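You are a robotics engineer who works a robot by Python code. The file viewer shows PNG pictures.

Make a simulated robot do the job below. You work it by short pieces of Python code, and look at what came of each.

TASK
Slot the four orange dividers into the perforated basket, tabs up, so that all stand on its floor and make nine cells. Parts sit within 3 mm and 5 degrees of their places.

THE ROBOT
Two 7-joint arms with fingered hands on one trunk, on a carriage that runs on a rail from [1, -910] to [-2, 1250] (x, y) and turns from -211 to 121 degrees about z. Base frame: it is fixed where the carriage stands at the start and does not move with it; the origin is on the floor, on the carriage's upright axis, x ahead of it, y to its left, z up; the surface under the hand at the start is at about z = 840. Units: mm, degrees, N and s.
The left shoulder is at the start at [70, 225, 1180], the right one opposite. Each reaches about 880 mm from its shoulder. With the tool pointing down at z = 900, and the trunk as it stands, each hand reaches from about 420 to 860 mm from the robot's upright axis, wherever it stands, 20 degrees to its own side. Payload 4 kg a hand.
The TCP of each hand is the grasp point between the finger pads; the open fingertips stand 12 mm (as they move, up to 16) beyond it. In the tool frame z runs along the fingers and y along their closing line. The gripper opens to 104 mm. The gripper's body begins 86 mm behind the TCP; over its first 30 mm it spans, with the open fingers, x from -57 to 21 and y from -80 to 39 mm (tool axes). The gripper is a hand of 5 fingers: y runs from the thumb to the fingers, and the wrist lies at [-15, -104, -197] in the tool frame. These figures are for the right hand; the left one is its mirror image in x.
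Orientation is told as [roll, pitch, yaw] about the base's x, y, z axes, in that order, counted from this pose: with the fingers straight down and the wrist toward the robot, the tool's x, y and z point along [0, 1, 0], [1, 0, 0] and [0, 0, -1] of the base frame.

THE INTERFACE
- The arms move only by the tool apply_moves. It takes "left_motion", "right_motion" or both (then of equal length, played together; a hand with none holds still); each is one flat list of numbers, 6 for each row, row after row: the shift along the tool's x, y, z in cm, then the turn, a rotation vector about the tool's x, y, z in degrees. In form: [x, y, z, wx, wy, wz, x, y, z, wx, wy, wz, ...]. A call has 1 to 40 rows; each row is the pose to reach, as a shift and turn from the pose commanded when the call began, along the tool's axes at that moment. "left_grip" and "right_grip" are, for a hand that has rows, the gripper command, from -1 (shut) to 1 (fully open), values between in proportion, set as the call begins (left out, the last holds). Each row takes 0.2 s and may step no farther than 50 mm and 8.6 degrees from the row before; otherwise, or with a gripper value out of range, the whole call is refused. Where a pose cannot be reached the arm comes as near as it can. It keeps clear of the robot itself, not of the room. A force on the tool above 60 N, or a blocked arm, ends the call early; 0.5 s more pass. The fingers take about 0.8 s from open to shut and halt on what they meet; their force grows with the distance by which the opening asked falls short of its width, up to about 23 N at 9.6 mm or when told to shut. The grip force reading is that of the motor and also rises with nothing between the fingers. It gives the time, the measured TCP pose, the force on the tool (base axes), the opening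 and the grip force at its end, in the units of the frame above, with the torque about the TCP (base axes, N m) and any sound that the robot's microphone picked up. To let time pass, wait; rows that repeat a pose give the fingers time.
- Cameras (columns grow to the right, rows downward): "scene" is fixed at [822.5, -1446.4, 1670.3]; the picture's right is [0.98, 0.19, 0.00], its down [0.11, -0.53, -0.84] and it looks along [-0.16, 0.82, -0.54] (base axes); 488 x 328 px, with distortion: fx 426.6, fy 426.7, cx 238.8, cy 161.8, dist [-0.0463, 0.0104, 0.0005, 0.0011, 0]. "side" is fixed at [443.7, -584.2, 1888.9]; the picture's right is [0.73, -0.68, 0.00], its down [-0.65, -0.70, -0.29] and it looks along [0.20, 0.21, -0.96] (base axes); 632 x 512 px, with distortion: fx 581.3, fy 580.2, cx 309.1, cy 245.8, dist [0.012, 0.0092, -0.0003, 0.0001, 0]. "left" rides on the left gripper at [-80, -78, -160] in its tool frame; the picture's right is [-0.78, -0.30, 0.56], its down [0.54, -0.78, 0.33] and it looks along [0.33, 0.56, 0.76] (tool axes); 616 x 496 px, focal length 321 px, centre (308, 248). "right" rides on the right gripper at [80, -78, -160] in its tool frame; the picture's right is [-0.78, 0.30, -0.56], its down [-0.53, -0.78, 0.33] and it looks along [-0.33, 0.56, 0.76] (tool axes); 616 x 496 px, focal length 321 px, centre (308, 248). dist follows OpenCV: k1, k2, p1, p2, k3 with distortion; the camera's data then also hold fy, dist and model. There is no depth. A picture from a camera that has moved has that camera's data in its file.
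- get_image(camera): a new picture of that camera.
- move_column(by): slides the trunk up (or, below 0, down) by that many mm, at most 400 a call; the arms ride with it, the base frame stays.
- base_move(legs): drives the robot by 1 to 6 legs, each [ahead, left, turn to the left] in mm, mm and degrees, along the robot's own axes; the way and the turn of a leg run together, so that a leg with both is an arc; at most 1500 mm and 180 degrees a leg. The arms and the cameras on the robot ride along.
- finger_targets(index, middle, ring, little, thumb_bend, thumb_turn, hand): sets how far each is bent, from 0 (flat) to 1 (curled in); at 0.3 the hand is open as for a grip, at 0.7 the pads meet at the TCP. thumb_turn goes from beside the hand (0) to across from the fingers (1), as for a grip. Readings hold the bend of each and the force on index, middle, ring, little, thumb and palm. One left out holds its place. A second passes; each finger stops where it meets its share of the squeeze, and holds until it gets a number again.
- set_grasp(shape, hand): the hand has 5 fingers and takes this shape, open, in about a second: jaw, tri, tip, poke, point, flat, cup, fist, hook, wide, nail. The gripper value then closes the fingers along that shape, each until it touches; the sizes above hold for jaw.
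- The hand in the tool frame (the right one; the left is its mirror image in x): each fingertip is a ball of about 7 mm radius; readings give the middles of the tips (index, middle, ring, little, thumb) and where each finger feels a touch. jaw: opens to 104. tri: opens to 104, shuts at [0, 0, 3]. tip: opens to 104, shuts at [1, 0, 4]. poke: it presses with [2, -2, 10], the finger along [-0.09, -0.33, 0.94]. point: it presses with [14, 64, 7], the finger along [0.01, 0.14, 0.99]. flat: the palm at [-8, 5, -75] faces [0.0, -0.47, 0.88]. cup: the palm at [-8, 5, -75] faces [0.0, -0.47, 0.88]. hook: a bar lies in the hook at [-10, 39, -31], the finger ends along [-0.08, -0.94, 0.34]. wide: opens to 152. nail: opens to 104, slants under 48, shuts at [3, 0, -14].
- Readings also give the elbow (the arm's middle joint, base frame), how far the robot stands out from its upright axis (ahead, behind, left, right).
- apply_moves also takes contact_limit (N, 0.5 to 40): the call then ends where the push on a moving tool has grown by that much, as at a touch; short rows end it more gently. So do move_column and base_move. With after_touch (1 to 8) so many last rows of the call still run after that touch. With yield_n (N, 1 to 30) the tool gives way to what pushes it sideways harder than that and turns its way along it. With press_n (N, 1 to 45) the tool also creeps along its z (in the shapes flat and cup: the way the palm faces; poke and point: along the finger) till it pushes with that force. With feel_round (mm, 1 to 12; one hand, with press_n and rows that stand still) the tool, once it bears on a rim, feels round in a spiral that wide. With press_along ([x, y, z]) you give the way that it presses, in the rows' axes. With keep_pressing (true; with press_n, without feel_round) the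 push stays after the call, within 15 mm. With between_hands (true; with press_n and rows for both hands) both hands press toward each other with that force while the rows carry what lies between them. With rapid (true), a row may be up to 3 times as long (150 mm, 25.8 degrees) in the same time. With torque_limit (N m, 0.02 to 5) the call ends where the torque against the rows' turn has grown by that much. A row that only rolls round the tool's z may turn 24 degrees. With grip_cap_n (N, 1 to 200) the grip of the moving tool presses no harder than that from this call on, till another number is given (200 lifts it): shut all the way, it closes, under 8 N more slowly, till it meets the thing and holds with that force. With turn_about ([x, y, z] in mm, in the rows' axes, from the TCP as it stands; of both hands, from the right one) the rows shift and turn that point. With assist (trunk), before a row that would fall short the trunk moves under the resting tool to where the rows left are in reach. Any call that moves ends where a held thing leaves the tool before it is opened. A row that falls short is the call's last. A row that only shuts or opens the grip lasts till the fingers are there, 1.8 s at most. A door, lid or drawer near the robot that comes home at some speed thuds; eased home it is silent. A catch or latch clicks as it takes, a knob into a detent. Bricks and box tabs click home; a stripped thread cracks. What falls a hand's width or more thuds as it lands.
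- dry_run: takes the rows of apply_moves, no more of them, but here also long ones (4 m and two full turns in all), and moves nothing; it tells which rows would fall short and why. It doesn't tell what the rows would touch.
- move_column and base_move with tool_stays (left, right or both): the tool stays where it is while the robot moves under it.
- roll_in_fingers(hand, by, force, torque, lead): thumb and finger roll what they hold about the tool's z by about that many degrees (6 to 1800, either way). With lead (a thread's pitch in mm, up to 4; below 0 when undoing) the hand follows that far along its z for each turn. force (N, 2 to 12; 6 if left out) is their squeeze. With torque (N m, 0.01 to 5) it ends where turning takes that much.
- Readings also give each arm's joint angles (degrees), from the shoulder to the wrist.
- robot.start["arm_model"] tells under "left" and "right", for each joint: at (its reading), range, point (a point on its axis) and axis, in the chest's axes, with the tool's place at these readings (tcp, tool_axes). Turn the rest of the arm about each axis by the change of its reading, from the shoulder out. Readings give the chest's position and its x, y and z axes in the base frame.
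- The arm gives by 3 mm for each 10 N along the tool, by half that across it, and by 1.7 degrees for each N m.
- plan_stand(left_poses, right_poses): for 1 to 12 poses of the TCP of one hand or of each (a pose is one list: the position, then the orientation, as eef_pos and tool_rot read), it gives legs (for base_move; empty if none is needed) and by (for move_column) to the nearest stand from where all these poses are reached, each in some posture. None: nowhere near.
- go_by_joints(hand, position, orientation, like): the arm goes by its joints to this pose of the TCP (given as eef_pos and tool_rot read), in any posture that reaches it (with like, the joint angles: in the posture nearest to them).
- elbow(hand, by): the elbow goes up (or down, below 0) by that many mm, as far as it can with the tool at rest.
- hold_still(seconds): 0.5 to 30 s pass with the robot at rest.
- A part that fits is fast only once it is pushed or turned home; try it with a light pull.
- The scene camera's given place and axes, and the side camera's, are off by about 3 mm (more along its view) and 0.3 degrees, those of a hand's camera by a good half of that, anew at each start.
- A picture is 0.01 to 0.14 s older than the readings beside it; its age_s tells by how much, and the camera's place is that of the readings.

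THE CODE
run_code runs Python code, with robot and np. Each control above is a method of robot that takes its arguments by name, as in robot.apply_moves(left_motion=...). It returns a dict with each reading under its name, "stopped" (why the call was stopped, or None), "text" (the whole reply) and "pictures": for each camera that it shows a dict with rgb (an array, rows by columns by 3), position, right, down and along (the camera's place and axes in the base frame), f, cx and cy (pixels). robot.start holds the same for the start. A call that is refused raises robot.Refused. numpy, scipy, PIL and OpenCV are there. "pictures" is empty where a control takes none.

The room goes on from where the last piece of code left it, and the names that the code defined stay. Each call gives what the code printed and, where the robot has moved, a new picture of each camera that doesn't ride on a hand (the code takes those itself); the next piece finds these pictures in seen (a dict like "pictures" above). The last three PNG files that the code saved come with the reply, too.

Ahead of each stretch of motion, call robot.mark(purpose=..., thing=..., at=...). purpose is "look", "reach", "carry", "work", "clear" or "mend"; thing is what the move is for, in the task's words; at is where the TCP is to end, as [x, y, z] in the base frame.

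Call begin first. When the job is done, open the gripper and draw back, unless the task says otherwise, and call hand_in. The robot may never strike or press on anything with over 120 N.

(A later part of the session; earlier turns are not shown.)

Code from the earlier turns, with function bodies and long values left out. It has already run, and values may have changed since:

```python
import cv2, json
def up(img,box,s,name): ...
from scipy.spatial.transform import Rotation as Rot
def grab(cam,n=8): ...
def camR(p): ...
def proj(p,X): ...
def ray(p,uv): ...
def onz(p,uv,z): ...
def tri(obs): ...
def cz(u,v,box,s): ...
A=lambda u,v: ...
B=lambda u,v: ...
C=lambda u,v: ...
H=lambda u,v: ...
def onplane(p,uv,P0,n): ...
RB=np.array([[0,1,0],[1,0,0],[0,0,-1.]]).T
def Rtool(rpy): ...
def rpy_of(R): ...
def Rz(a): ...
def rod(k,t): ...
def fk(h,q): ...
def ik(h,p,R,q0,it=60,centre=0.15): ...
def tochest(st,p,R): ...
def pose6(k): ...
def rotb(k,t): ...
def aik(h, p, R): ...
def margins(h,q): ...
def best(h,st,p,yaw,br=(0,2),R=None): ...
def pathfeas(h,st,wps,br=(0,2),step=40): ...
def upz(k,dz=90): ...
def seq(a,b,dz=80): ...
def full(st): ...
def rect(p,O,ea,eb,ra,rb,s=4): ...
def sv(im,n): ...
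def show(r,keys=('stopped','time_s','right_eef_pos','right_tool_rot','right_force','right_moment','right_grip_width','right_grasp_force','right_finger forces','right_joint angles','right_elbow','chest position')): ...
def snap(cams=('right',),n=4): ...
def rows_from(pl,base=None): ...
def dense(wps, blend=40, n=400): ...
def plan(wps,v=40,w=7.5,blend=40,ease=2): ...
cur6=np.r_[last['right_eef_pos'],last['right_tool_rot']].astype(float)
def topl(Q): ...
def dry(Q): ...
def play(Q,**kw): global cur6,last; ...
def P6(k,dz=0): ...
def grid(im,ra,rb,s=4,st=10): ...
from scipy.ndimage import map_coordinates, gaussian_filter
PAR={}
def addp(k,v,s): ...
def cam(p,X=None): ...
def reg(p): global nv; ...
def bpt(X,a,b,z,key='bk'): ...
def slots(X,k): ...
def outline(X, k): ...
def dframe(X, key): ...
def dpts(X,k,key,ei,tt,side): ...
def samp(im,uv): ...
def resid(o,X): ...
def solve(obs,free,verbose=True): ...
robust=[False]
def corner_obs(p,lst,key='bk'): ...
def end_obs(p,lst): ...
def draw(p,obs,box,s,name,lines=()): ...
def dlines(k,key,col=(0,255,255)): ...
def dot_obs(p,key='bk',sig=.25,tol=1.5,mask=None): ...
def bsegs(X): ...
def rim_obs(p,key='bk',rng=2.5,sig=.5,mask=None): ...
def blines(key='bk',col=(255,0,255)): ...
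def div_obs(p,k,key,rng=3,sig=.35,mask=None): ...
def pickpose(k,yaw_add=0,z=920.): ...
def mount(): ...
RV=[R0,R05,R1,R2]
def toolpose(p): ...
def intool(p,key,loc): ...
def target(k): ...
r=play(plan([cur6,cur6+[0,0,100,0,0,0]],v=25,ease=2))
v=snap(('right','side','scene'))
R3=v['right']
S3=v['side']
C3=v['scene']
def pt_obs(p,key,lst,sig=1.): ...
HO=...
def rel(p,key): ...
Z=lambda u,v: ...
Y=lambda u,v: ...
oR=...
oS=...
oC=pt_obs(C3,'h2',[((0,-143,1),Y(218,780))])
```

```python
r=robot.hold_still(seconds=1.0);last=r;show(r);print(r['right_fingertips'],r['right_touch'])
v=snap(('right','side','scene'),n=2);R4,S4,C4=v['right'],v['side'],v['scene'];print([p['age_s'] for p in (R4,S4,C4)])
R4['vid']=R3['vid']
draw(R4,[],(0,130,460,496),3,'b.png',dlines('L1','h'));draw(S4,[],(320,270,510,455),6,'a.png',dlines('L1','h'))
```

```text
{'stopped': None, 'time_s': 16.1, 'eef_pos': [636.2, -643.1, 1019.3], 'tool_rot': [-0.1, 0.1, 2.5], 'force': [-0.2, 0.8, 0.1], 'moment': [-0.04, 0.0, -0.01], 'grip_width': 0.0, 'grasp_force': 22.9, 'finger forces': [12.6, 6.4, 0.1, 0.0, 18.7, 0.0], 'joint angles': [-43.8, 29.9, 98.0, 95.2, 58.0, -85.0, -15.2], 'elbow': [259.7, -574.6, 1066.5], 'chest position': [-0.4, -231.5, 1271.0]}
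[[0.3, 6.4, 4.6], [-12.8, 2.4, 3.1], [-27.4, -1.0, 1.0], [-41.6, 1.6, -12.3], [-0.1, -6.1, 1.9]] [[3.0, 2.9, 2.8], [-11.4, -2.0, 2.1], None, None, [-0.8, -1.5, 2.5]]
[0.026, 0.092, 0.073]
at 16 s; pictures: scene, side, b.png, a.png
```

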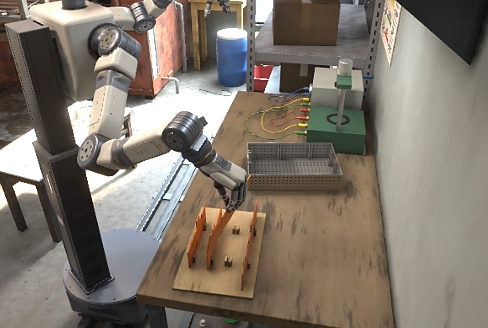

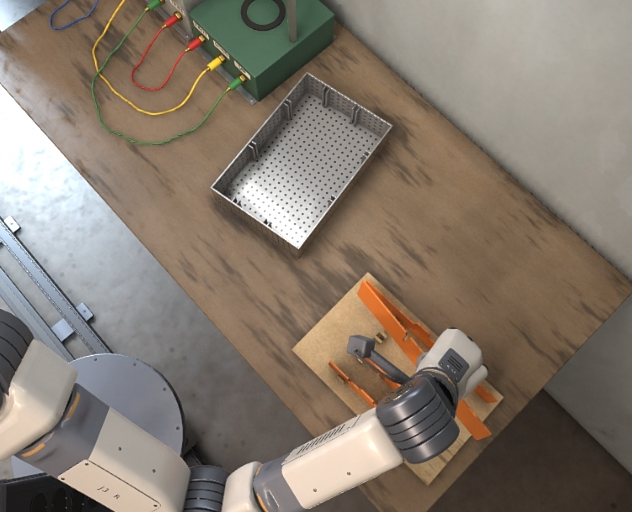

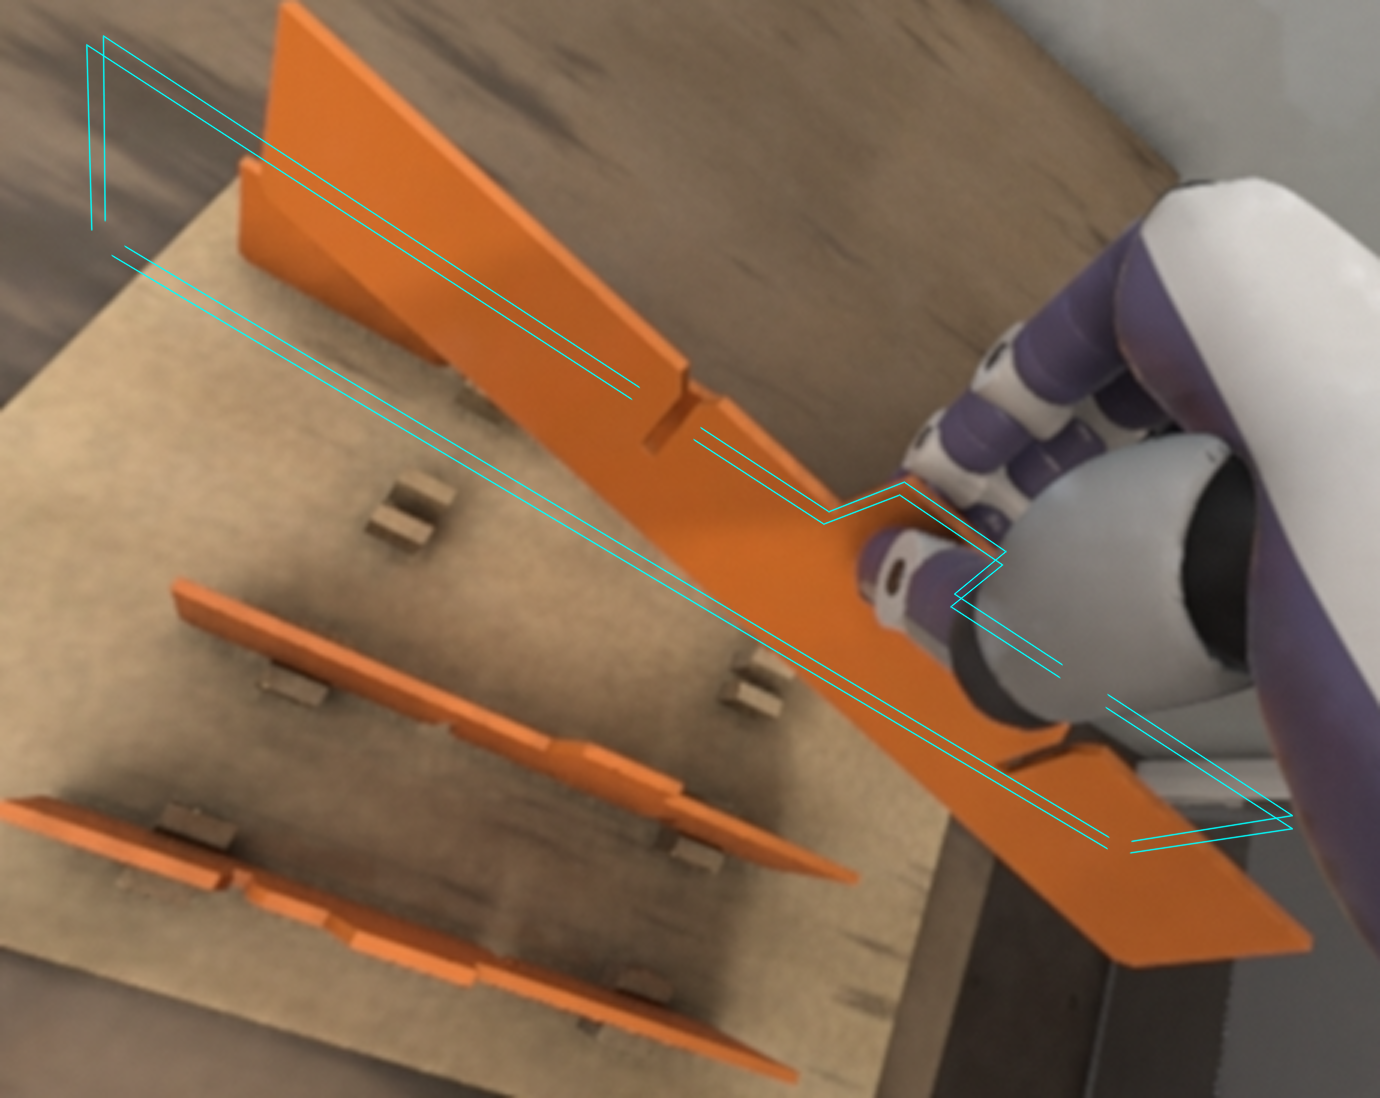

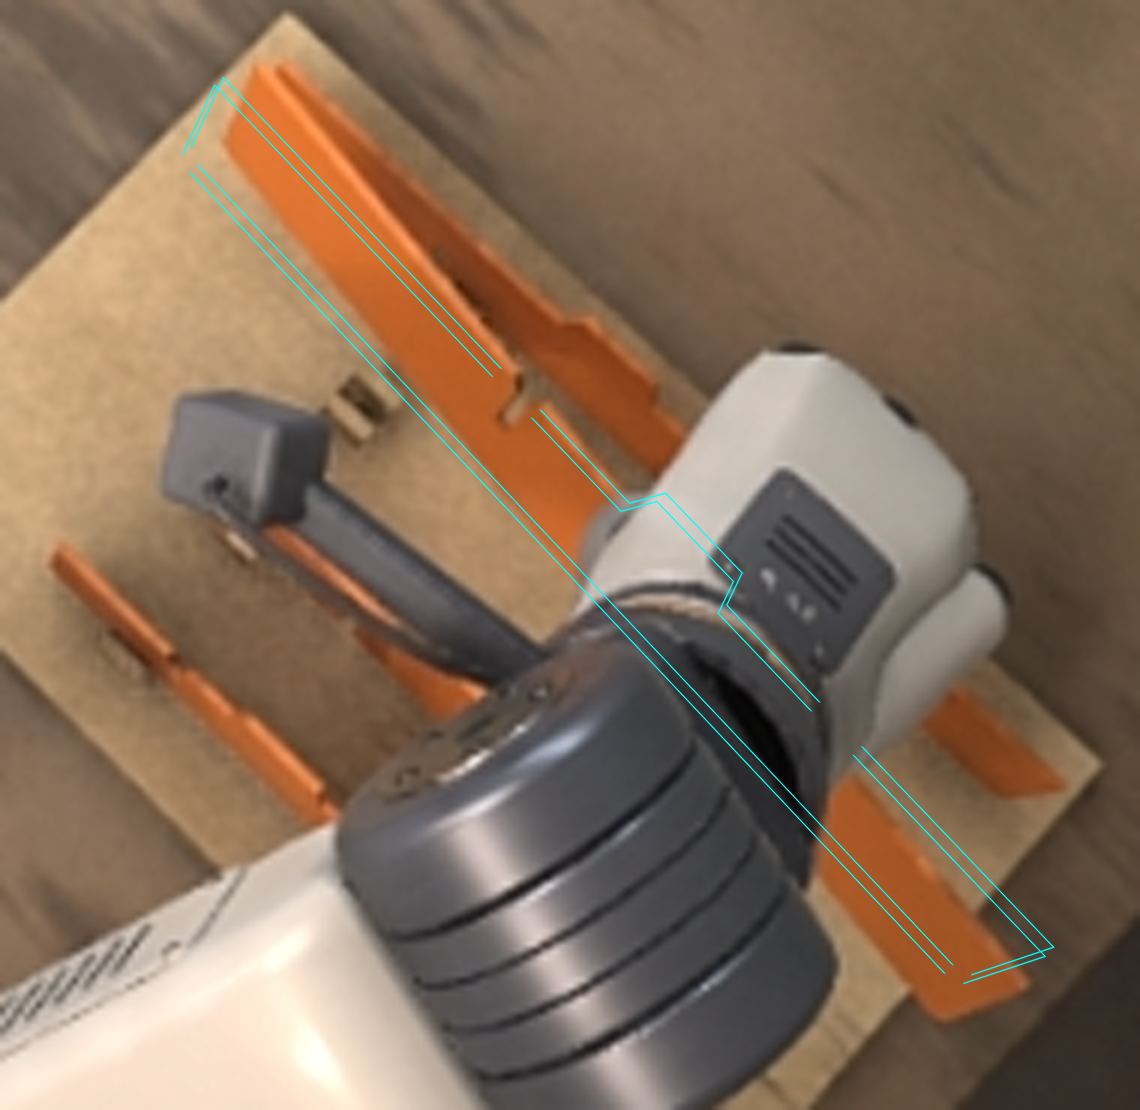

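```python
W3=lambda u,v:cz(u,v,(0,130),3)
addp('h3',PAR['h']+[0,0,0,0,0,-8],50.);addp('h4',PAR['h']+[0,0,0,0,0,-5],50.)
robust[0]=False
oR=pt_obs(R4,'h3',[((0,144.2,59.6),W3(288,3)),((-1.6,-141,0),W3(1130,966)),((0,-144.2,59.6),W3(1311,940)),((0,-7,81.7),W3(910,476)),((0,-3.3,59.6),W3(840,503)),((0,35,30),W3(650,447)),((0,-75,30),W3(997,768))])
oS=pt_obs(S4,'h4',[((0,144.2,59.6),Z(262,66)),((-1.6,144.2,3),Z(224,146)),((-1.6,-141,0),Z(945,1021)),((0,-144.2,59.6),Z(1028,984)),((0,35,30),Z(507,420))])
solve([oR],['h3']);solve([oS],['h4'])
robust[0]=True
for it in range(3):
    HO=[div_obs(R4,'L1','h3',rng=4-it)];solve(HO,['h3'],verbose=it==2)
print(intool(R4,'h3',[0,-20,81.7]))
draw(S4,[],(320,270,510,455),6,'a.png',dlines('L1','h3'));draw(C4,[],(190,160,270,280),8,'c.png',dlines('L1','h3'));up(R4['rgb'],(260,220,400,380),7,'b.png')
```

```text
h3 [ 627.04 -633.59  948.09   -7.49    9.63  -14.92] +- [0.64 0.34 0.5  0.25 0.72 0.2 ]
[('right', 'pts', 7, 0.56)]
h4 [ 625.38 -633.26  952.28   -6.89    7.93   -7.18] +- [1.48 0.76 4.95 1.49 1.6  0.64]
[('side', 'pts', 5, 0.51)]
h3 [ 627.93 -633.36  948.32   -6.83    8.44  -14.68] +- [0.06 0.08 0.11 0.06 0.07 0.04]
[('right', 'L1', 110, 0.15)]
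[ -3.103   1.794 -11.576]
at 16 s; pictures: a.png, c.png, b.png
```

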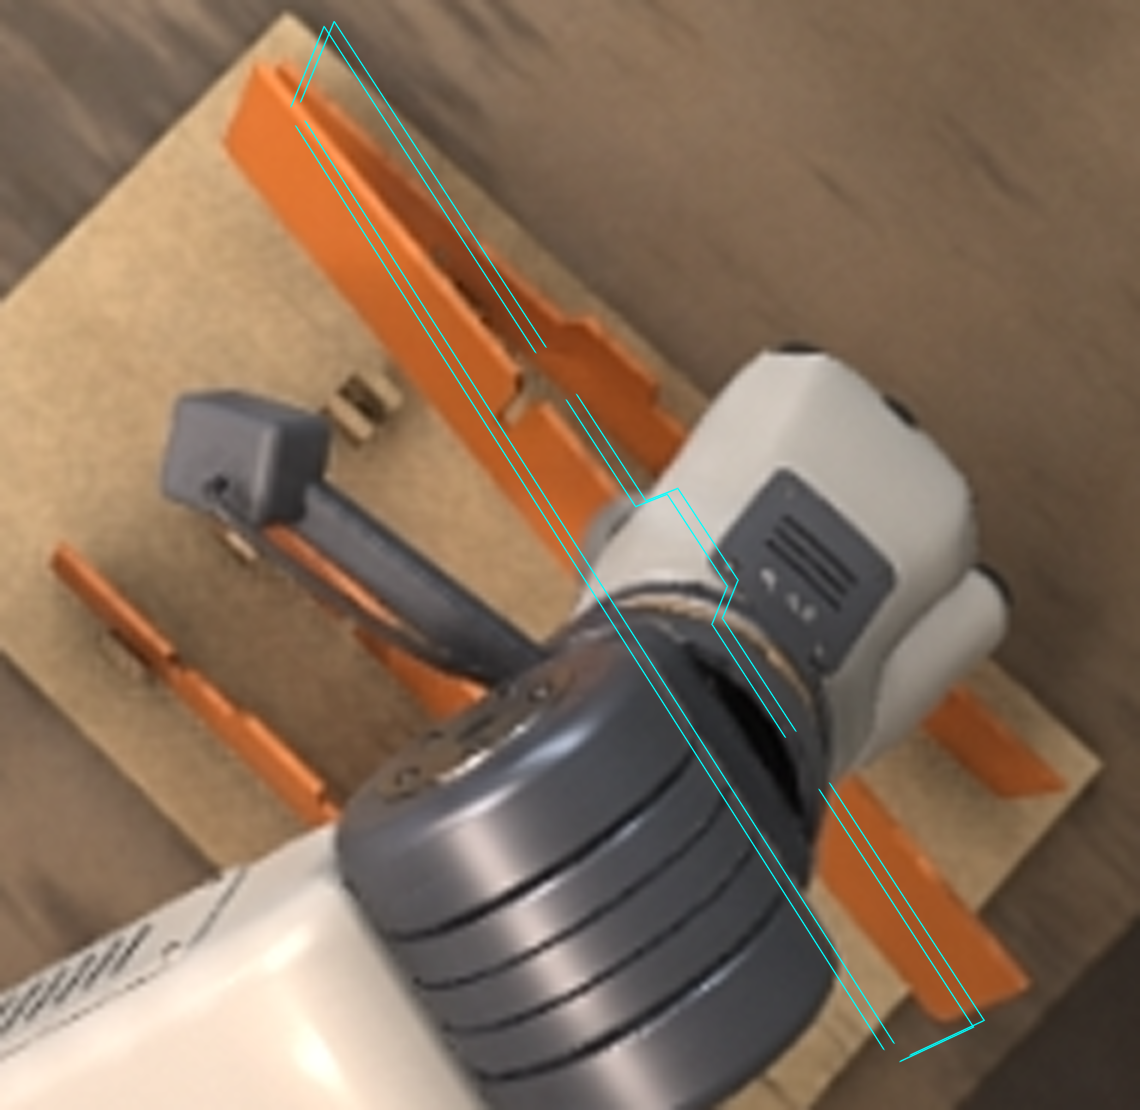

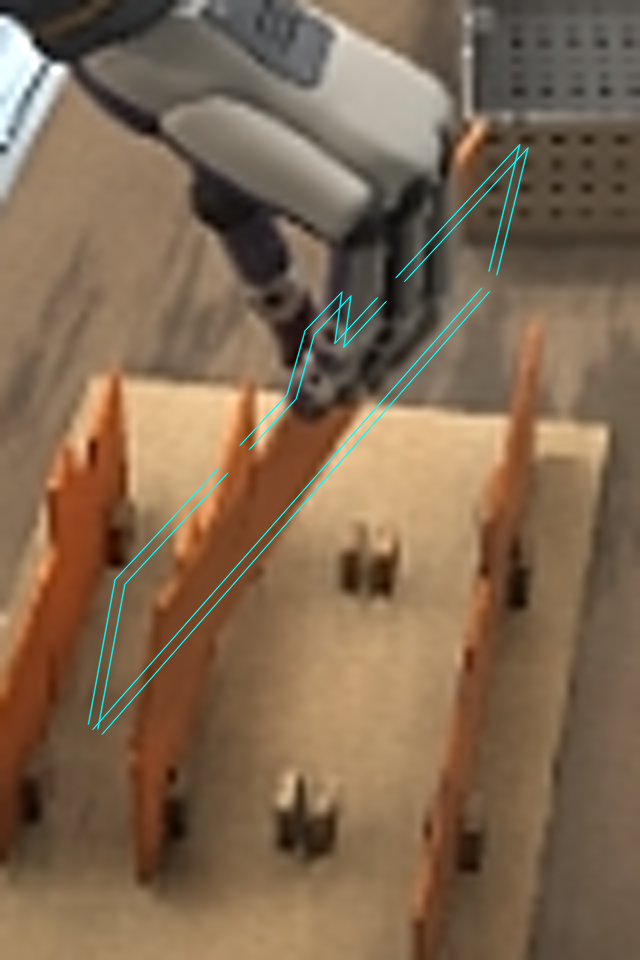

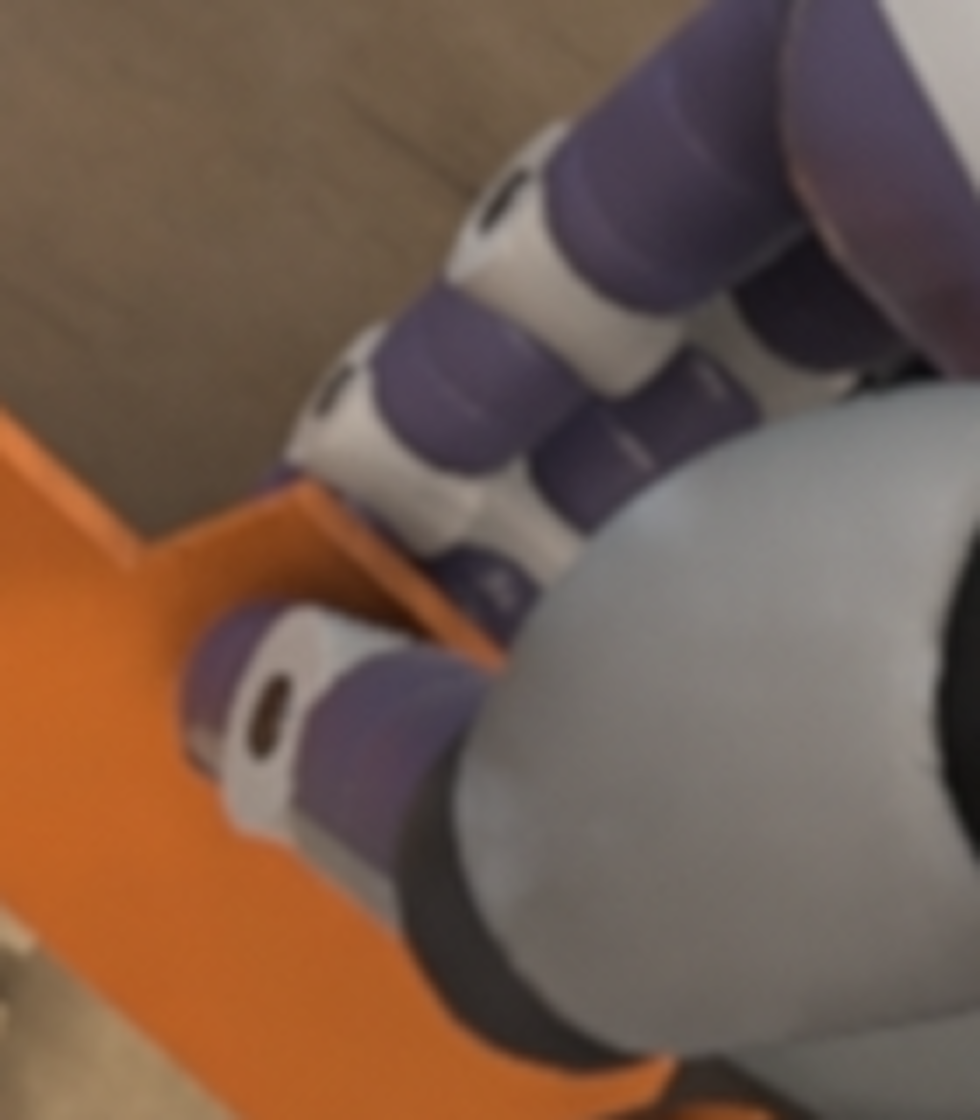

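```python
def fing(r):
    t=np.array(r['right_fingertips']);print('t',r['time_s'],'tips',t[[0,1,2,4]].tolist(),'yaw',round(np.degrees(np.arctan2(t[0,1]-t[1,1],t[0,0]-t[1,0])),1),'F',r['right_finger forces'],'touch',r.get('right_touch'),'bend',r['right_bend'])
robot.mark(purpose='mend',thing='long orange divider swinging in the pinch',at=(cur6[:3]+[0,0,15]).tolist())
r=play([cur6+[0,0,z,0,0,0] for z in (3,8,12,15,15)],grip_cap_n=10);fing(r)
v=snap(('right','side','scene'),n=2);R4,S4,C4=v['right'],v['side'],v['scene']
draw(R4,[],(0,100,480,496),2,'b.png');draw(S4,[],(320,270,510,455),5,'a.png')
```

```text
{'stopped': None, 'time_s': 17.6, 'eef_pos': [636.4, -643.3, 1034.1], 'tool_rot': [-0.1, 0.1, 2.5], 'force': [0.0, -0.3, -0.4], 'moment': [-0.02, 0.05, 0.01], 'grip_width': 0.0, 'grasp_force': 10.1, 'finger forces': [5.0, 4.0, 0.0, 0.0, 8.9, 0.1], 'joint angles': [-44.8, 31.0, 99.3, 95.5, 58.6, -86.5, -14.3], 'elbow': [266.2, -578.4, 1073.2], 'chest position': [-0.4, -231.5, 1271.0]}
   > right joints allow a turn about the tool's z of: [80.0, -90.0]
t 17.6 tips [[4.6, 6.1, 4.0], [-12.3, 3.3, 3.3], [-27.4, -1.0, 1.0], [-0.4, -7.6, 2.7]] yaw 9.4 F [5.0, 4.0, 0.0, 0.0, 8.9, 0.1] touch [[5.2, 0.1, 3.2], [-10.7, -2.3, 4.1], None, None, [0.2, -3.2, 2.0]] bend [0.7, 0.71, 0.72, 0.72, 0.69, 1.0]
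at 18 s; pictures: scene, side, b.png, a.png
```

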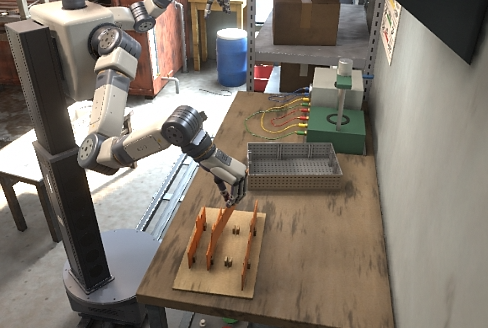

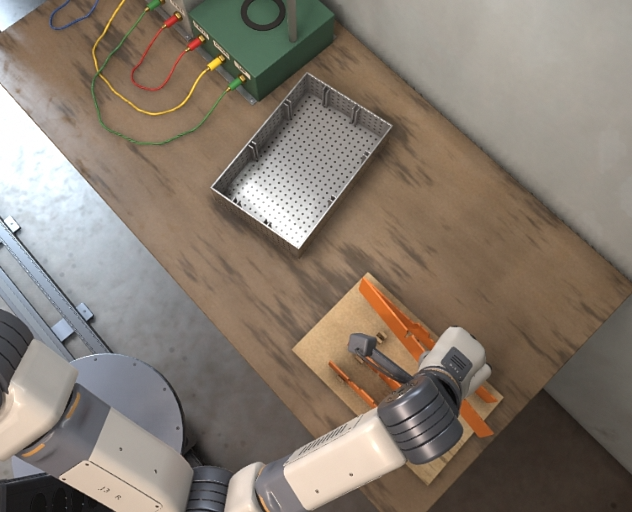

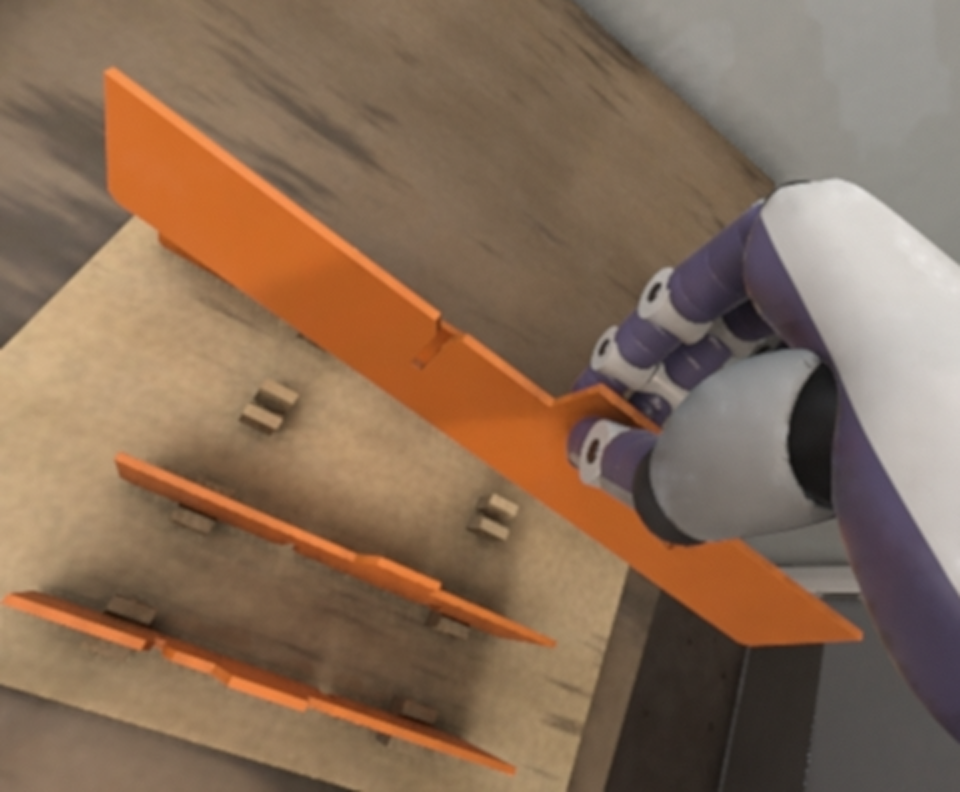

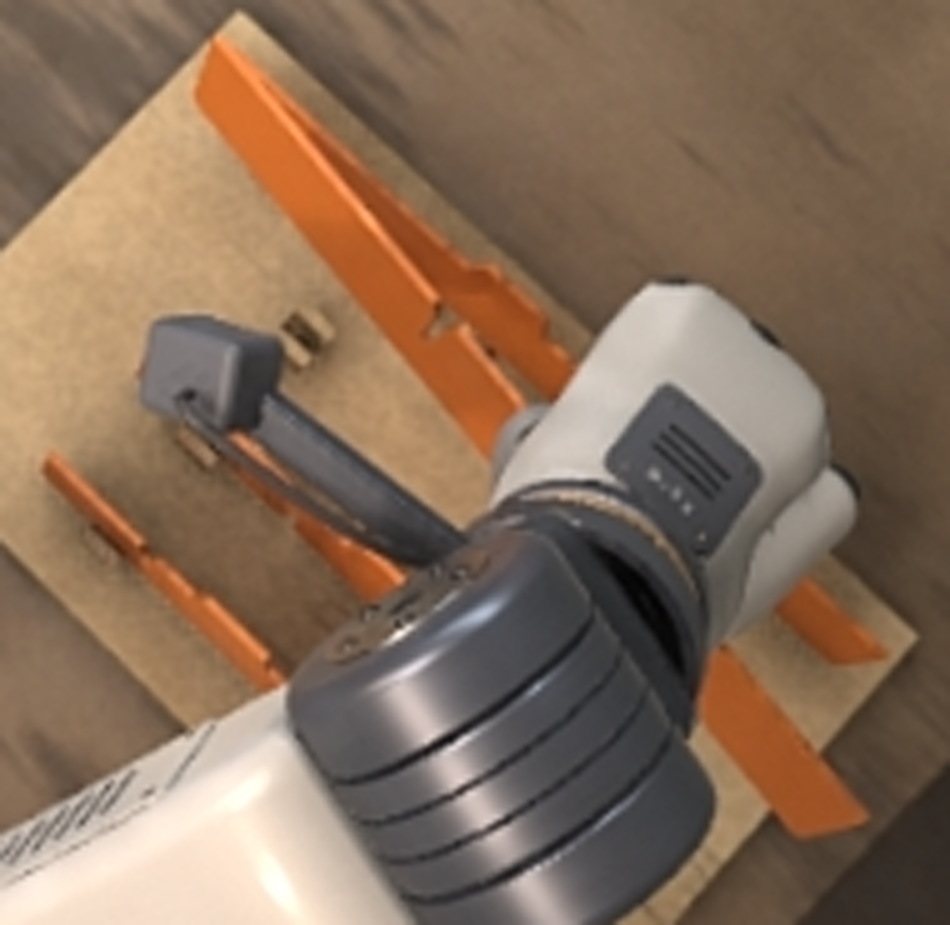

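```python
def setpose(key,O,R): 
    addp(key,np.r_[O,Rot.from_matrix(R).as_euler('xyz',degrees=True)],50.)
def coarse(p,k,key,flip=False,span=(20,14,14)):
    # search the three turns about the pinch for the best silhouette contrast
    c=cam(p);t,Rt=toolpose(p);f=p['f32'];F=(f[...,0]-1.2*f[...,1])/(f.sum(-1)+30);F=gaussian_filter(np.clip(F,0,.14),1.5)
    tc=np.mean([s[0] for s in slots(PAR,k)]);E=outline(PAR,k);pin=[];pout=[]
    for e in E:
        d=e[2:]-e[:2];Ln=np.linalg.norm(d);m=np.array([d[1],-d[0]])/Ln
        for s in np.linspace(0.05,.95,max(int(Ln/8),2)):
            q=e[:2]+d*s;pin.append([0,*(q-m*2)]);pout.append([0,*(q+m*9)])
    pin=np.array(pin)-[0,tc,67];pout=np.array(pout)-[0,tc,67];R00=Rt@RB.T@Rz(180 if flip else 0);piv=t+Rt@[-2.5,0,3.5]
    def sc_(a):
        R=R00@Rot.from_euler('xyz',a,degrees=True).as_matrix()
        g=lambda Pn:map_coordinates(F,proj(c,piv+Pn@R.T).T[::-1],order=1,mode='nearest')
        return (g(pin)-g(pout)).sum(),R
    b=max(((a,bb,cc) for a in np.arange(-span[1],span[1]+1,2.) for bb in np.arange(-span[2],span[2]+1,2.) for cc in np.arange(-span[0],span[0]+1,1.)),key=lambda a:sc_(a)[0])
    R=sc_(b)[1];setpose(key,piv-R@[0,tc,67],R);return b
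def fitheld(p,k,key,flip=False,init=True):
    if init: coarse(p,k,key,flip)
    for rg in (8,6,4,2,2):
        o=div_obs(p,k,key,rng=rg,sig=.35 if rg<5 else 1.5);solve([o],[key],verbose=False)
    t,Rt=toolpose(p);O,R=dframe(PAR,key);tc=np.mean([s[0] for s in slots(PAR,k)])
    print(key,PAR[key].round(2),'n',len(o['uv']),'res',np.median(np.abs(resid(o,PAR))).round(2),'| in tool: turn',Rot.from_matrix((Rt@RB.T@Rz(180 if flip else 0)).T@R).as_euler('xyz',degrees=True).round(2),'tab top',intool(p,key,[0,tc,81.7]).round(1))
    return o
reg(R4)
for it in range(2):
    G3=[div_obs(R4,k,'r'+k,rng=4-2*it) for k in ['SA','SB']];solve(G3,[R4['vid']],verbose=it==1)
o=fitheld(R4,'L1','h')
draw(R4,[o],(0,100,480,496),2,'b.png',dlines('L1','h'));draw(S4,[],(320,270,510,455),5,'a.png',dlines('L1','h'))
```

```text
v7 [-0.65 -0.48  1.4   0.04  0.1  -0.  ] +- [0.31 0.23 0.22 0.03 0.05 0.04]
[('right', 'SA', 82, 0.19), ('right', 'SB', 87, 0.18)]
h [ 629.73 -629.27  963.     -3.16    5.33   -6.04] n 119 res 0.19 | in tool: turn [-3.06  5.22 -8.54] tab top [ -2.4  -0.  -11.1]
at 18 s; pictures: b.png, a.png
```

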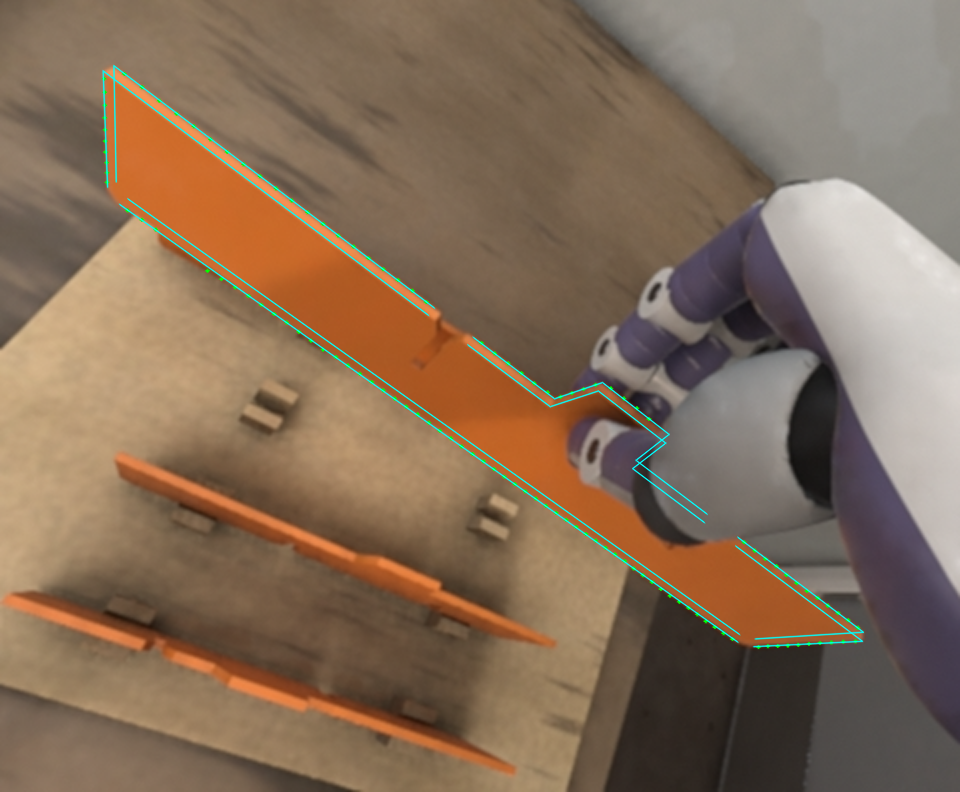

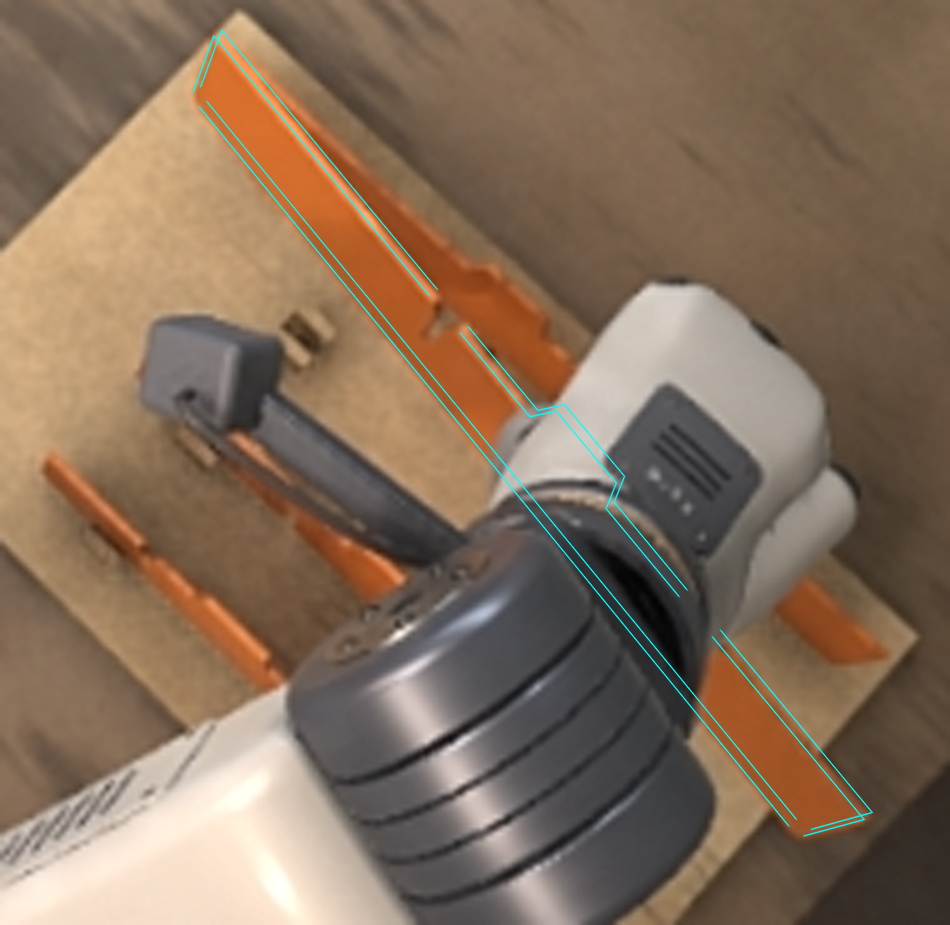

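```python
def tool_for(relp,O,R,yaw_near):
    po,Ro=relp;Rt=R@Ro.T;t=O-Rt@po;e=rpy_of(Rt);e[2]+=360*np.round((yaw_near-e[2])/360);return np.r_[t,e]
def seat(k,dz=0):
    O,y=target(k);return O+[0,0,dz],Rz(y)
REL=rel(R4,'h')
hv=tool_for(REL,*seat('L1',85),101);print(hv)
mid=hv.copy();mid[2]=cur6[2]
Q=plan([cur6,mid,hv],v=32,w=6.5,blend=60,ease=3);print(len(Q));dry(Q)
robot.mark(purpose='carry',thing='long orange divider with both slots up',at=tool_for(REL,*seat('L1',0),101)[:3].tolist())
r=play(Q);fing(r)
v=snap(('right','side','scene'),n=3);R5,S5,C5=v['right'],v['side'],v['scene'];reg(R5)
draw(R5,[],(0,0,616,496),2,'b.png',blines());draw(S5,[],(190,55,430,295),5,'a.png',blines())
```

```text
[ 775.63  -247.645  999.16     2.263   -5.611  109.536]
20
every row is in reach
right fingertips at the last pose, as now bent (base frame): [[769.0, -243.0, 996.0], [786.0, -241.0, 995.0], [801.0, -239.0, 997.0], [815.0, -233.0, 1010.0], [778.0, -255.0, 995.0]]
{'stopped': None, 'time_s': 22.2, 'eef_pos': [775.7, -248.0, 1000.4], 'tool_rot': [2.4, -5.6, 109.6], 'force': [-0.6, -0.4, -0.2], 'moment': [-0.01, 0.02, -0.06], 'grip_width': 0.0, 'grasp_force': 9.9, 'finger forces': [4.7, 3.6, 0.1, 0.1, 8.2, 0.1], 'joint angles': [28.3, 70.5, -7.7, 46.1, 105.3, -96.4, -88.8], 'elbow': [527.2, -428.3, 1176.1], 'chest position': [1.0, -232.7, 1269.9]}
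   > right joints allow a turn about the tool's z of: [220.0, -30.0]
t 22.2 tips [[6.0, 5.0, 3.5], [-11.5, 4.1, 3.9], [-27.4, -1.0, 1.0], [-0.4, -7.6, 2.7]] yaw 2.9 F [4.7, 3.6, 0.1, 0.1, 8.2, 0.1] touch [[6.0, 1.1, 2.6], [-11.0, -1.2, 4.0], None, None, [-1.1, -3.1, 2.6]] bend [0.7, 0.71, 0.72, 0.72, 0.69, 1.0]
at 22 s; pictures: scene, side, b.png, a.png
```

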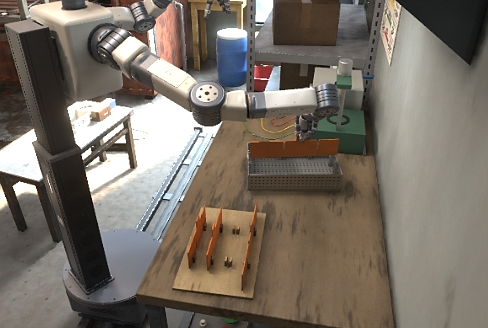

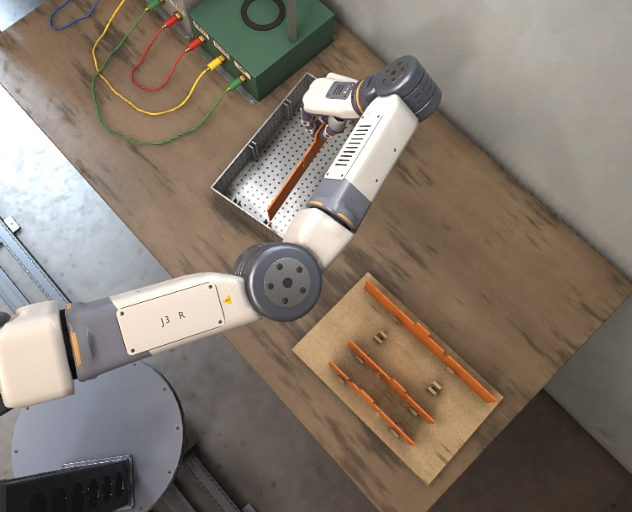

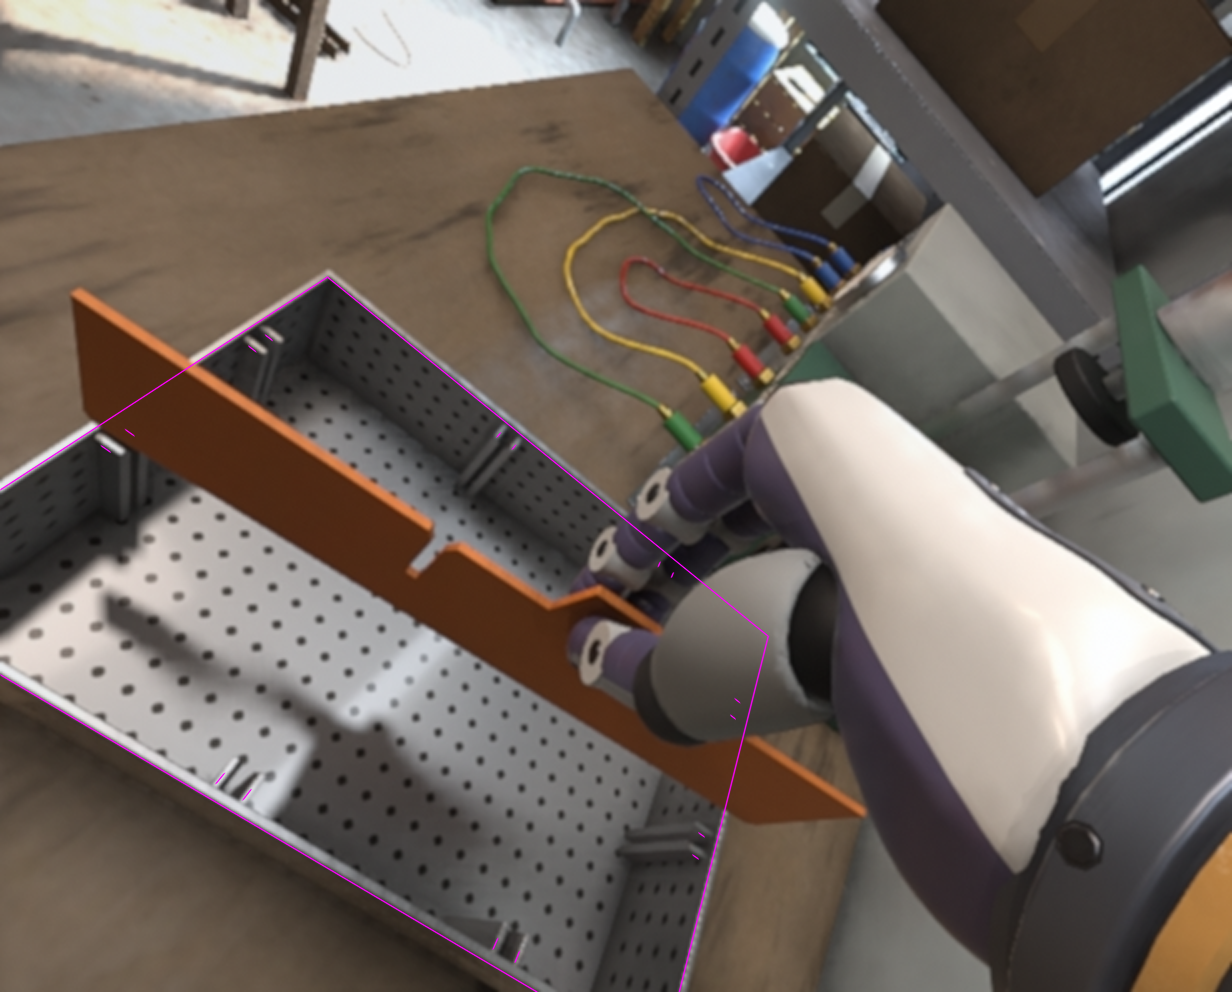

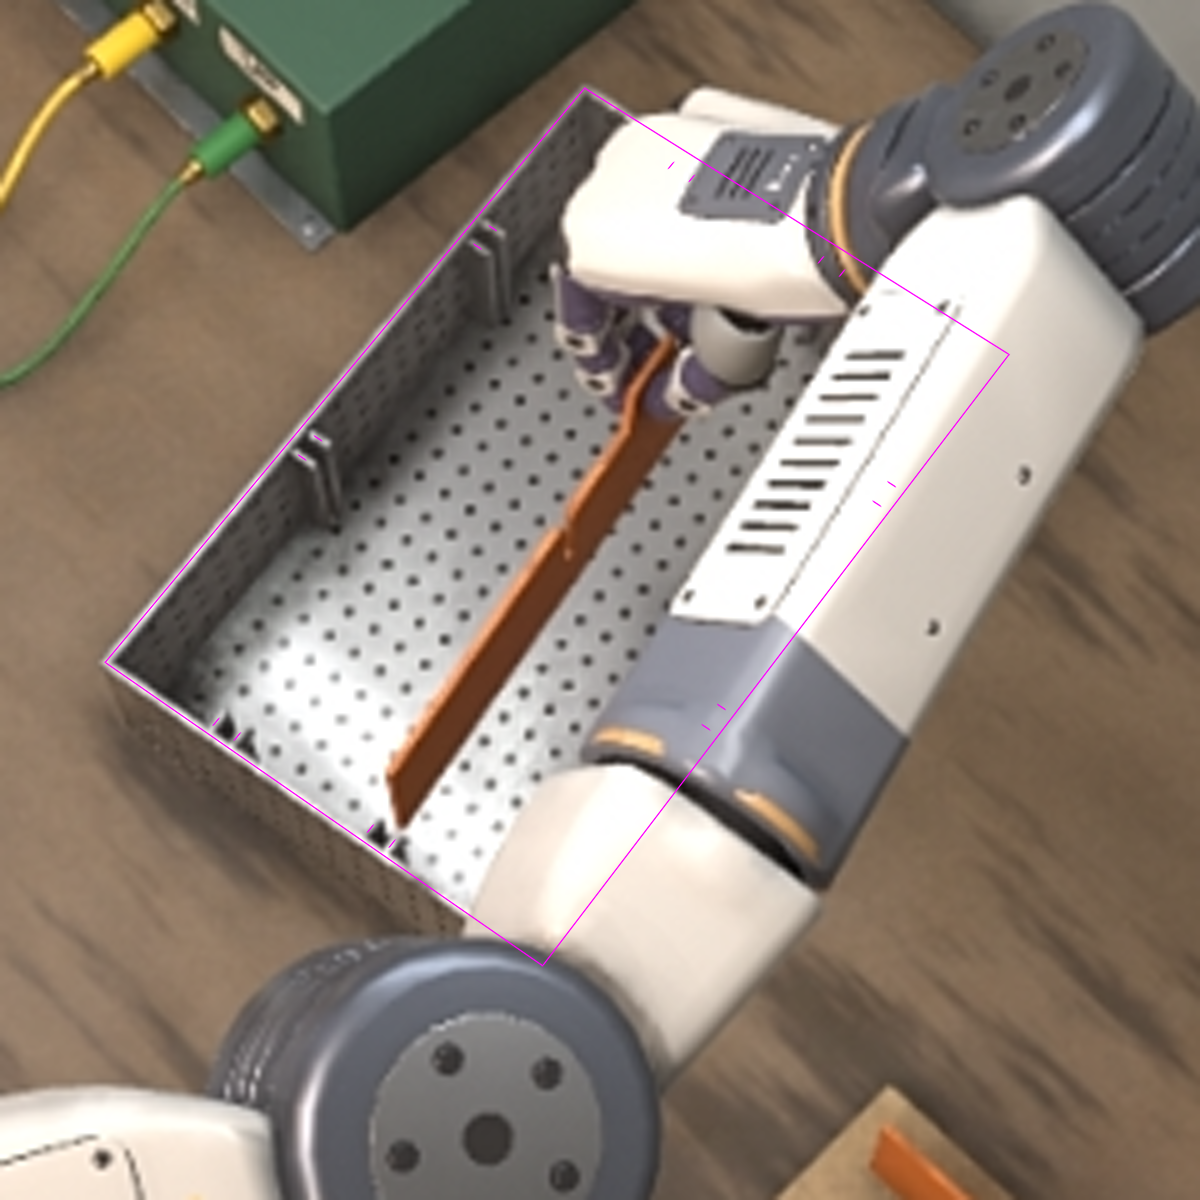

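```python
HANDM=np.zeros((496,616),np.uint8)
cv2.fillPoly(HANDM,[np.array([(275,290),(290,255),(320,225),(380,185),(430,183),(616,320),(616,496),(495,496),(415,385),(410,365),(335,380),(312,360),(280,335)],np.int32)],1)
nohand=lambda W,uv:not HANDM[int(uv[1]),int(uv[0])]
def fitview(p,key='bk',verbose=False):
    reg(p)
    for tol,rg in ((5,5),(2.5,3),(1.2,1.5)):
        ob=[dot_obs(p,key,tol=tol,mask=nohand,sig=.25 if tol<3 else 1),rim_obs(p,key,rng=rg,mask=nohand,sig=.5 if tol<3 else 1.5)];solve(ob,[p['vid']],verbose=verbose and tol<2)
    return ob
ob5=fitview(R5,verbose=True);RV+=[R4,R5]
o=fitheld(R5,'L1','h')
def inbasket(key,k,bkey='bk'):
    O,R=dframe(PAR,key);Ot,Rt=seat(k);h=PAR['dd'][0 if k[0]=='L' else 1]
    out={n:(Rt.T@(O+R@np.array(l)-Ot)-[0,l[1],0]).round(1) for n,l in [('bot+',(0,h,0)),('bot-',(0,-h,0)),('top+',(0,h,60)),('top-',(0,-h,60))]}
    print(key,'off seat (across, along, height):',{k_:v_.tolist() for k_,v_ in out.items()},'turn',Rot.from_matrix(Rt.T@R).as_euler('xyz',degrees=True).round(2))
inbasket('h','L1')
addp('hs',PAR['h'],np.array([3,3,3,2,2,2.]))
for rg in (4,2): os_=[div_obs(p,'L1','hs',rng=rg) for p in (S5,C5)];solve(os_,['hs'],verbose=rg==2)
inbasket('hs','L1')
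draw(R5,[o]+ob5,(0,100,480,496),2,'b.png',dlines('L1','h')+blines());draw(S5,os_,(250,100,350,240),8,'a.png',dlines('L1','h'));draw(C5,os_,(235,125,355,200),9,'c.png',dlines('L1','h'))
```

```text
v8 [-1.46  1.1   0.28  0.15 -0.05  0.01] +- [0.2  0.17 0.08 0.03 0.03 0.02]
[('right', 'dots', 189, 0.1), ('right', 'rim', 76, 0.16)]
h [ 759.87 -252.29  927.77   -0.34   -0.73  104.97] n 120 res 0.18 | in tool: turn [-3.09  4.76 -4.85] tab top [ -2.5   0.3 -10.4]
h off seat (across, along, height): {'bot+': [-10.1, -1.0, 83.5], 'bot-': [8.6, -0.4, 85.2], 'top+': [-10.9, -0.7, 143.5], 'top-': [7.8, -0.1, 145.2]} turn [-0.34 -0.73  3.72]
hs [ 760.68 -252.37  926.96   -0.33   -0.56  105.03] +- [0.24 0.18 0.21 0.12 0.17 0.1 ]
[('side', 'L1', 68, 0.07), ('scene', 'L1', 108, 0.14)]
hs off seat (across, along, height): {'bot+': [-10.5, -1.8, 82.7], 'bot-': [8.5, -1.2, 84.4], 'top+': [-11.1, -1.5, 142.7], 'top-': [7.9, -0.9, 144.4]} turn [-0.33 -0.56  3.79]
at 22 s; pictures: b.png, a.png, c.png
```

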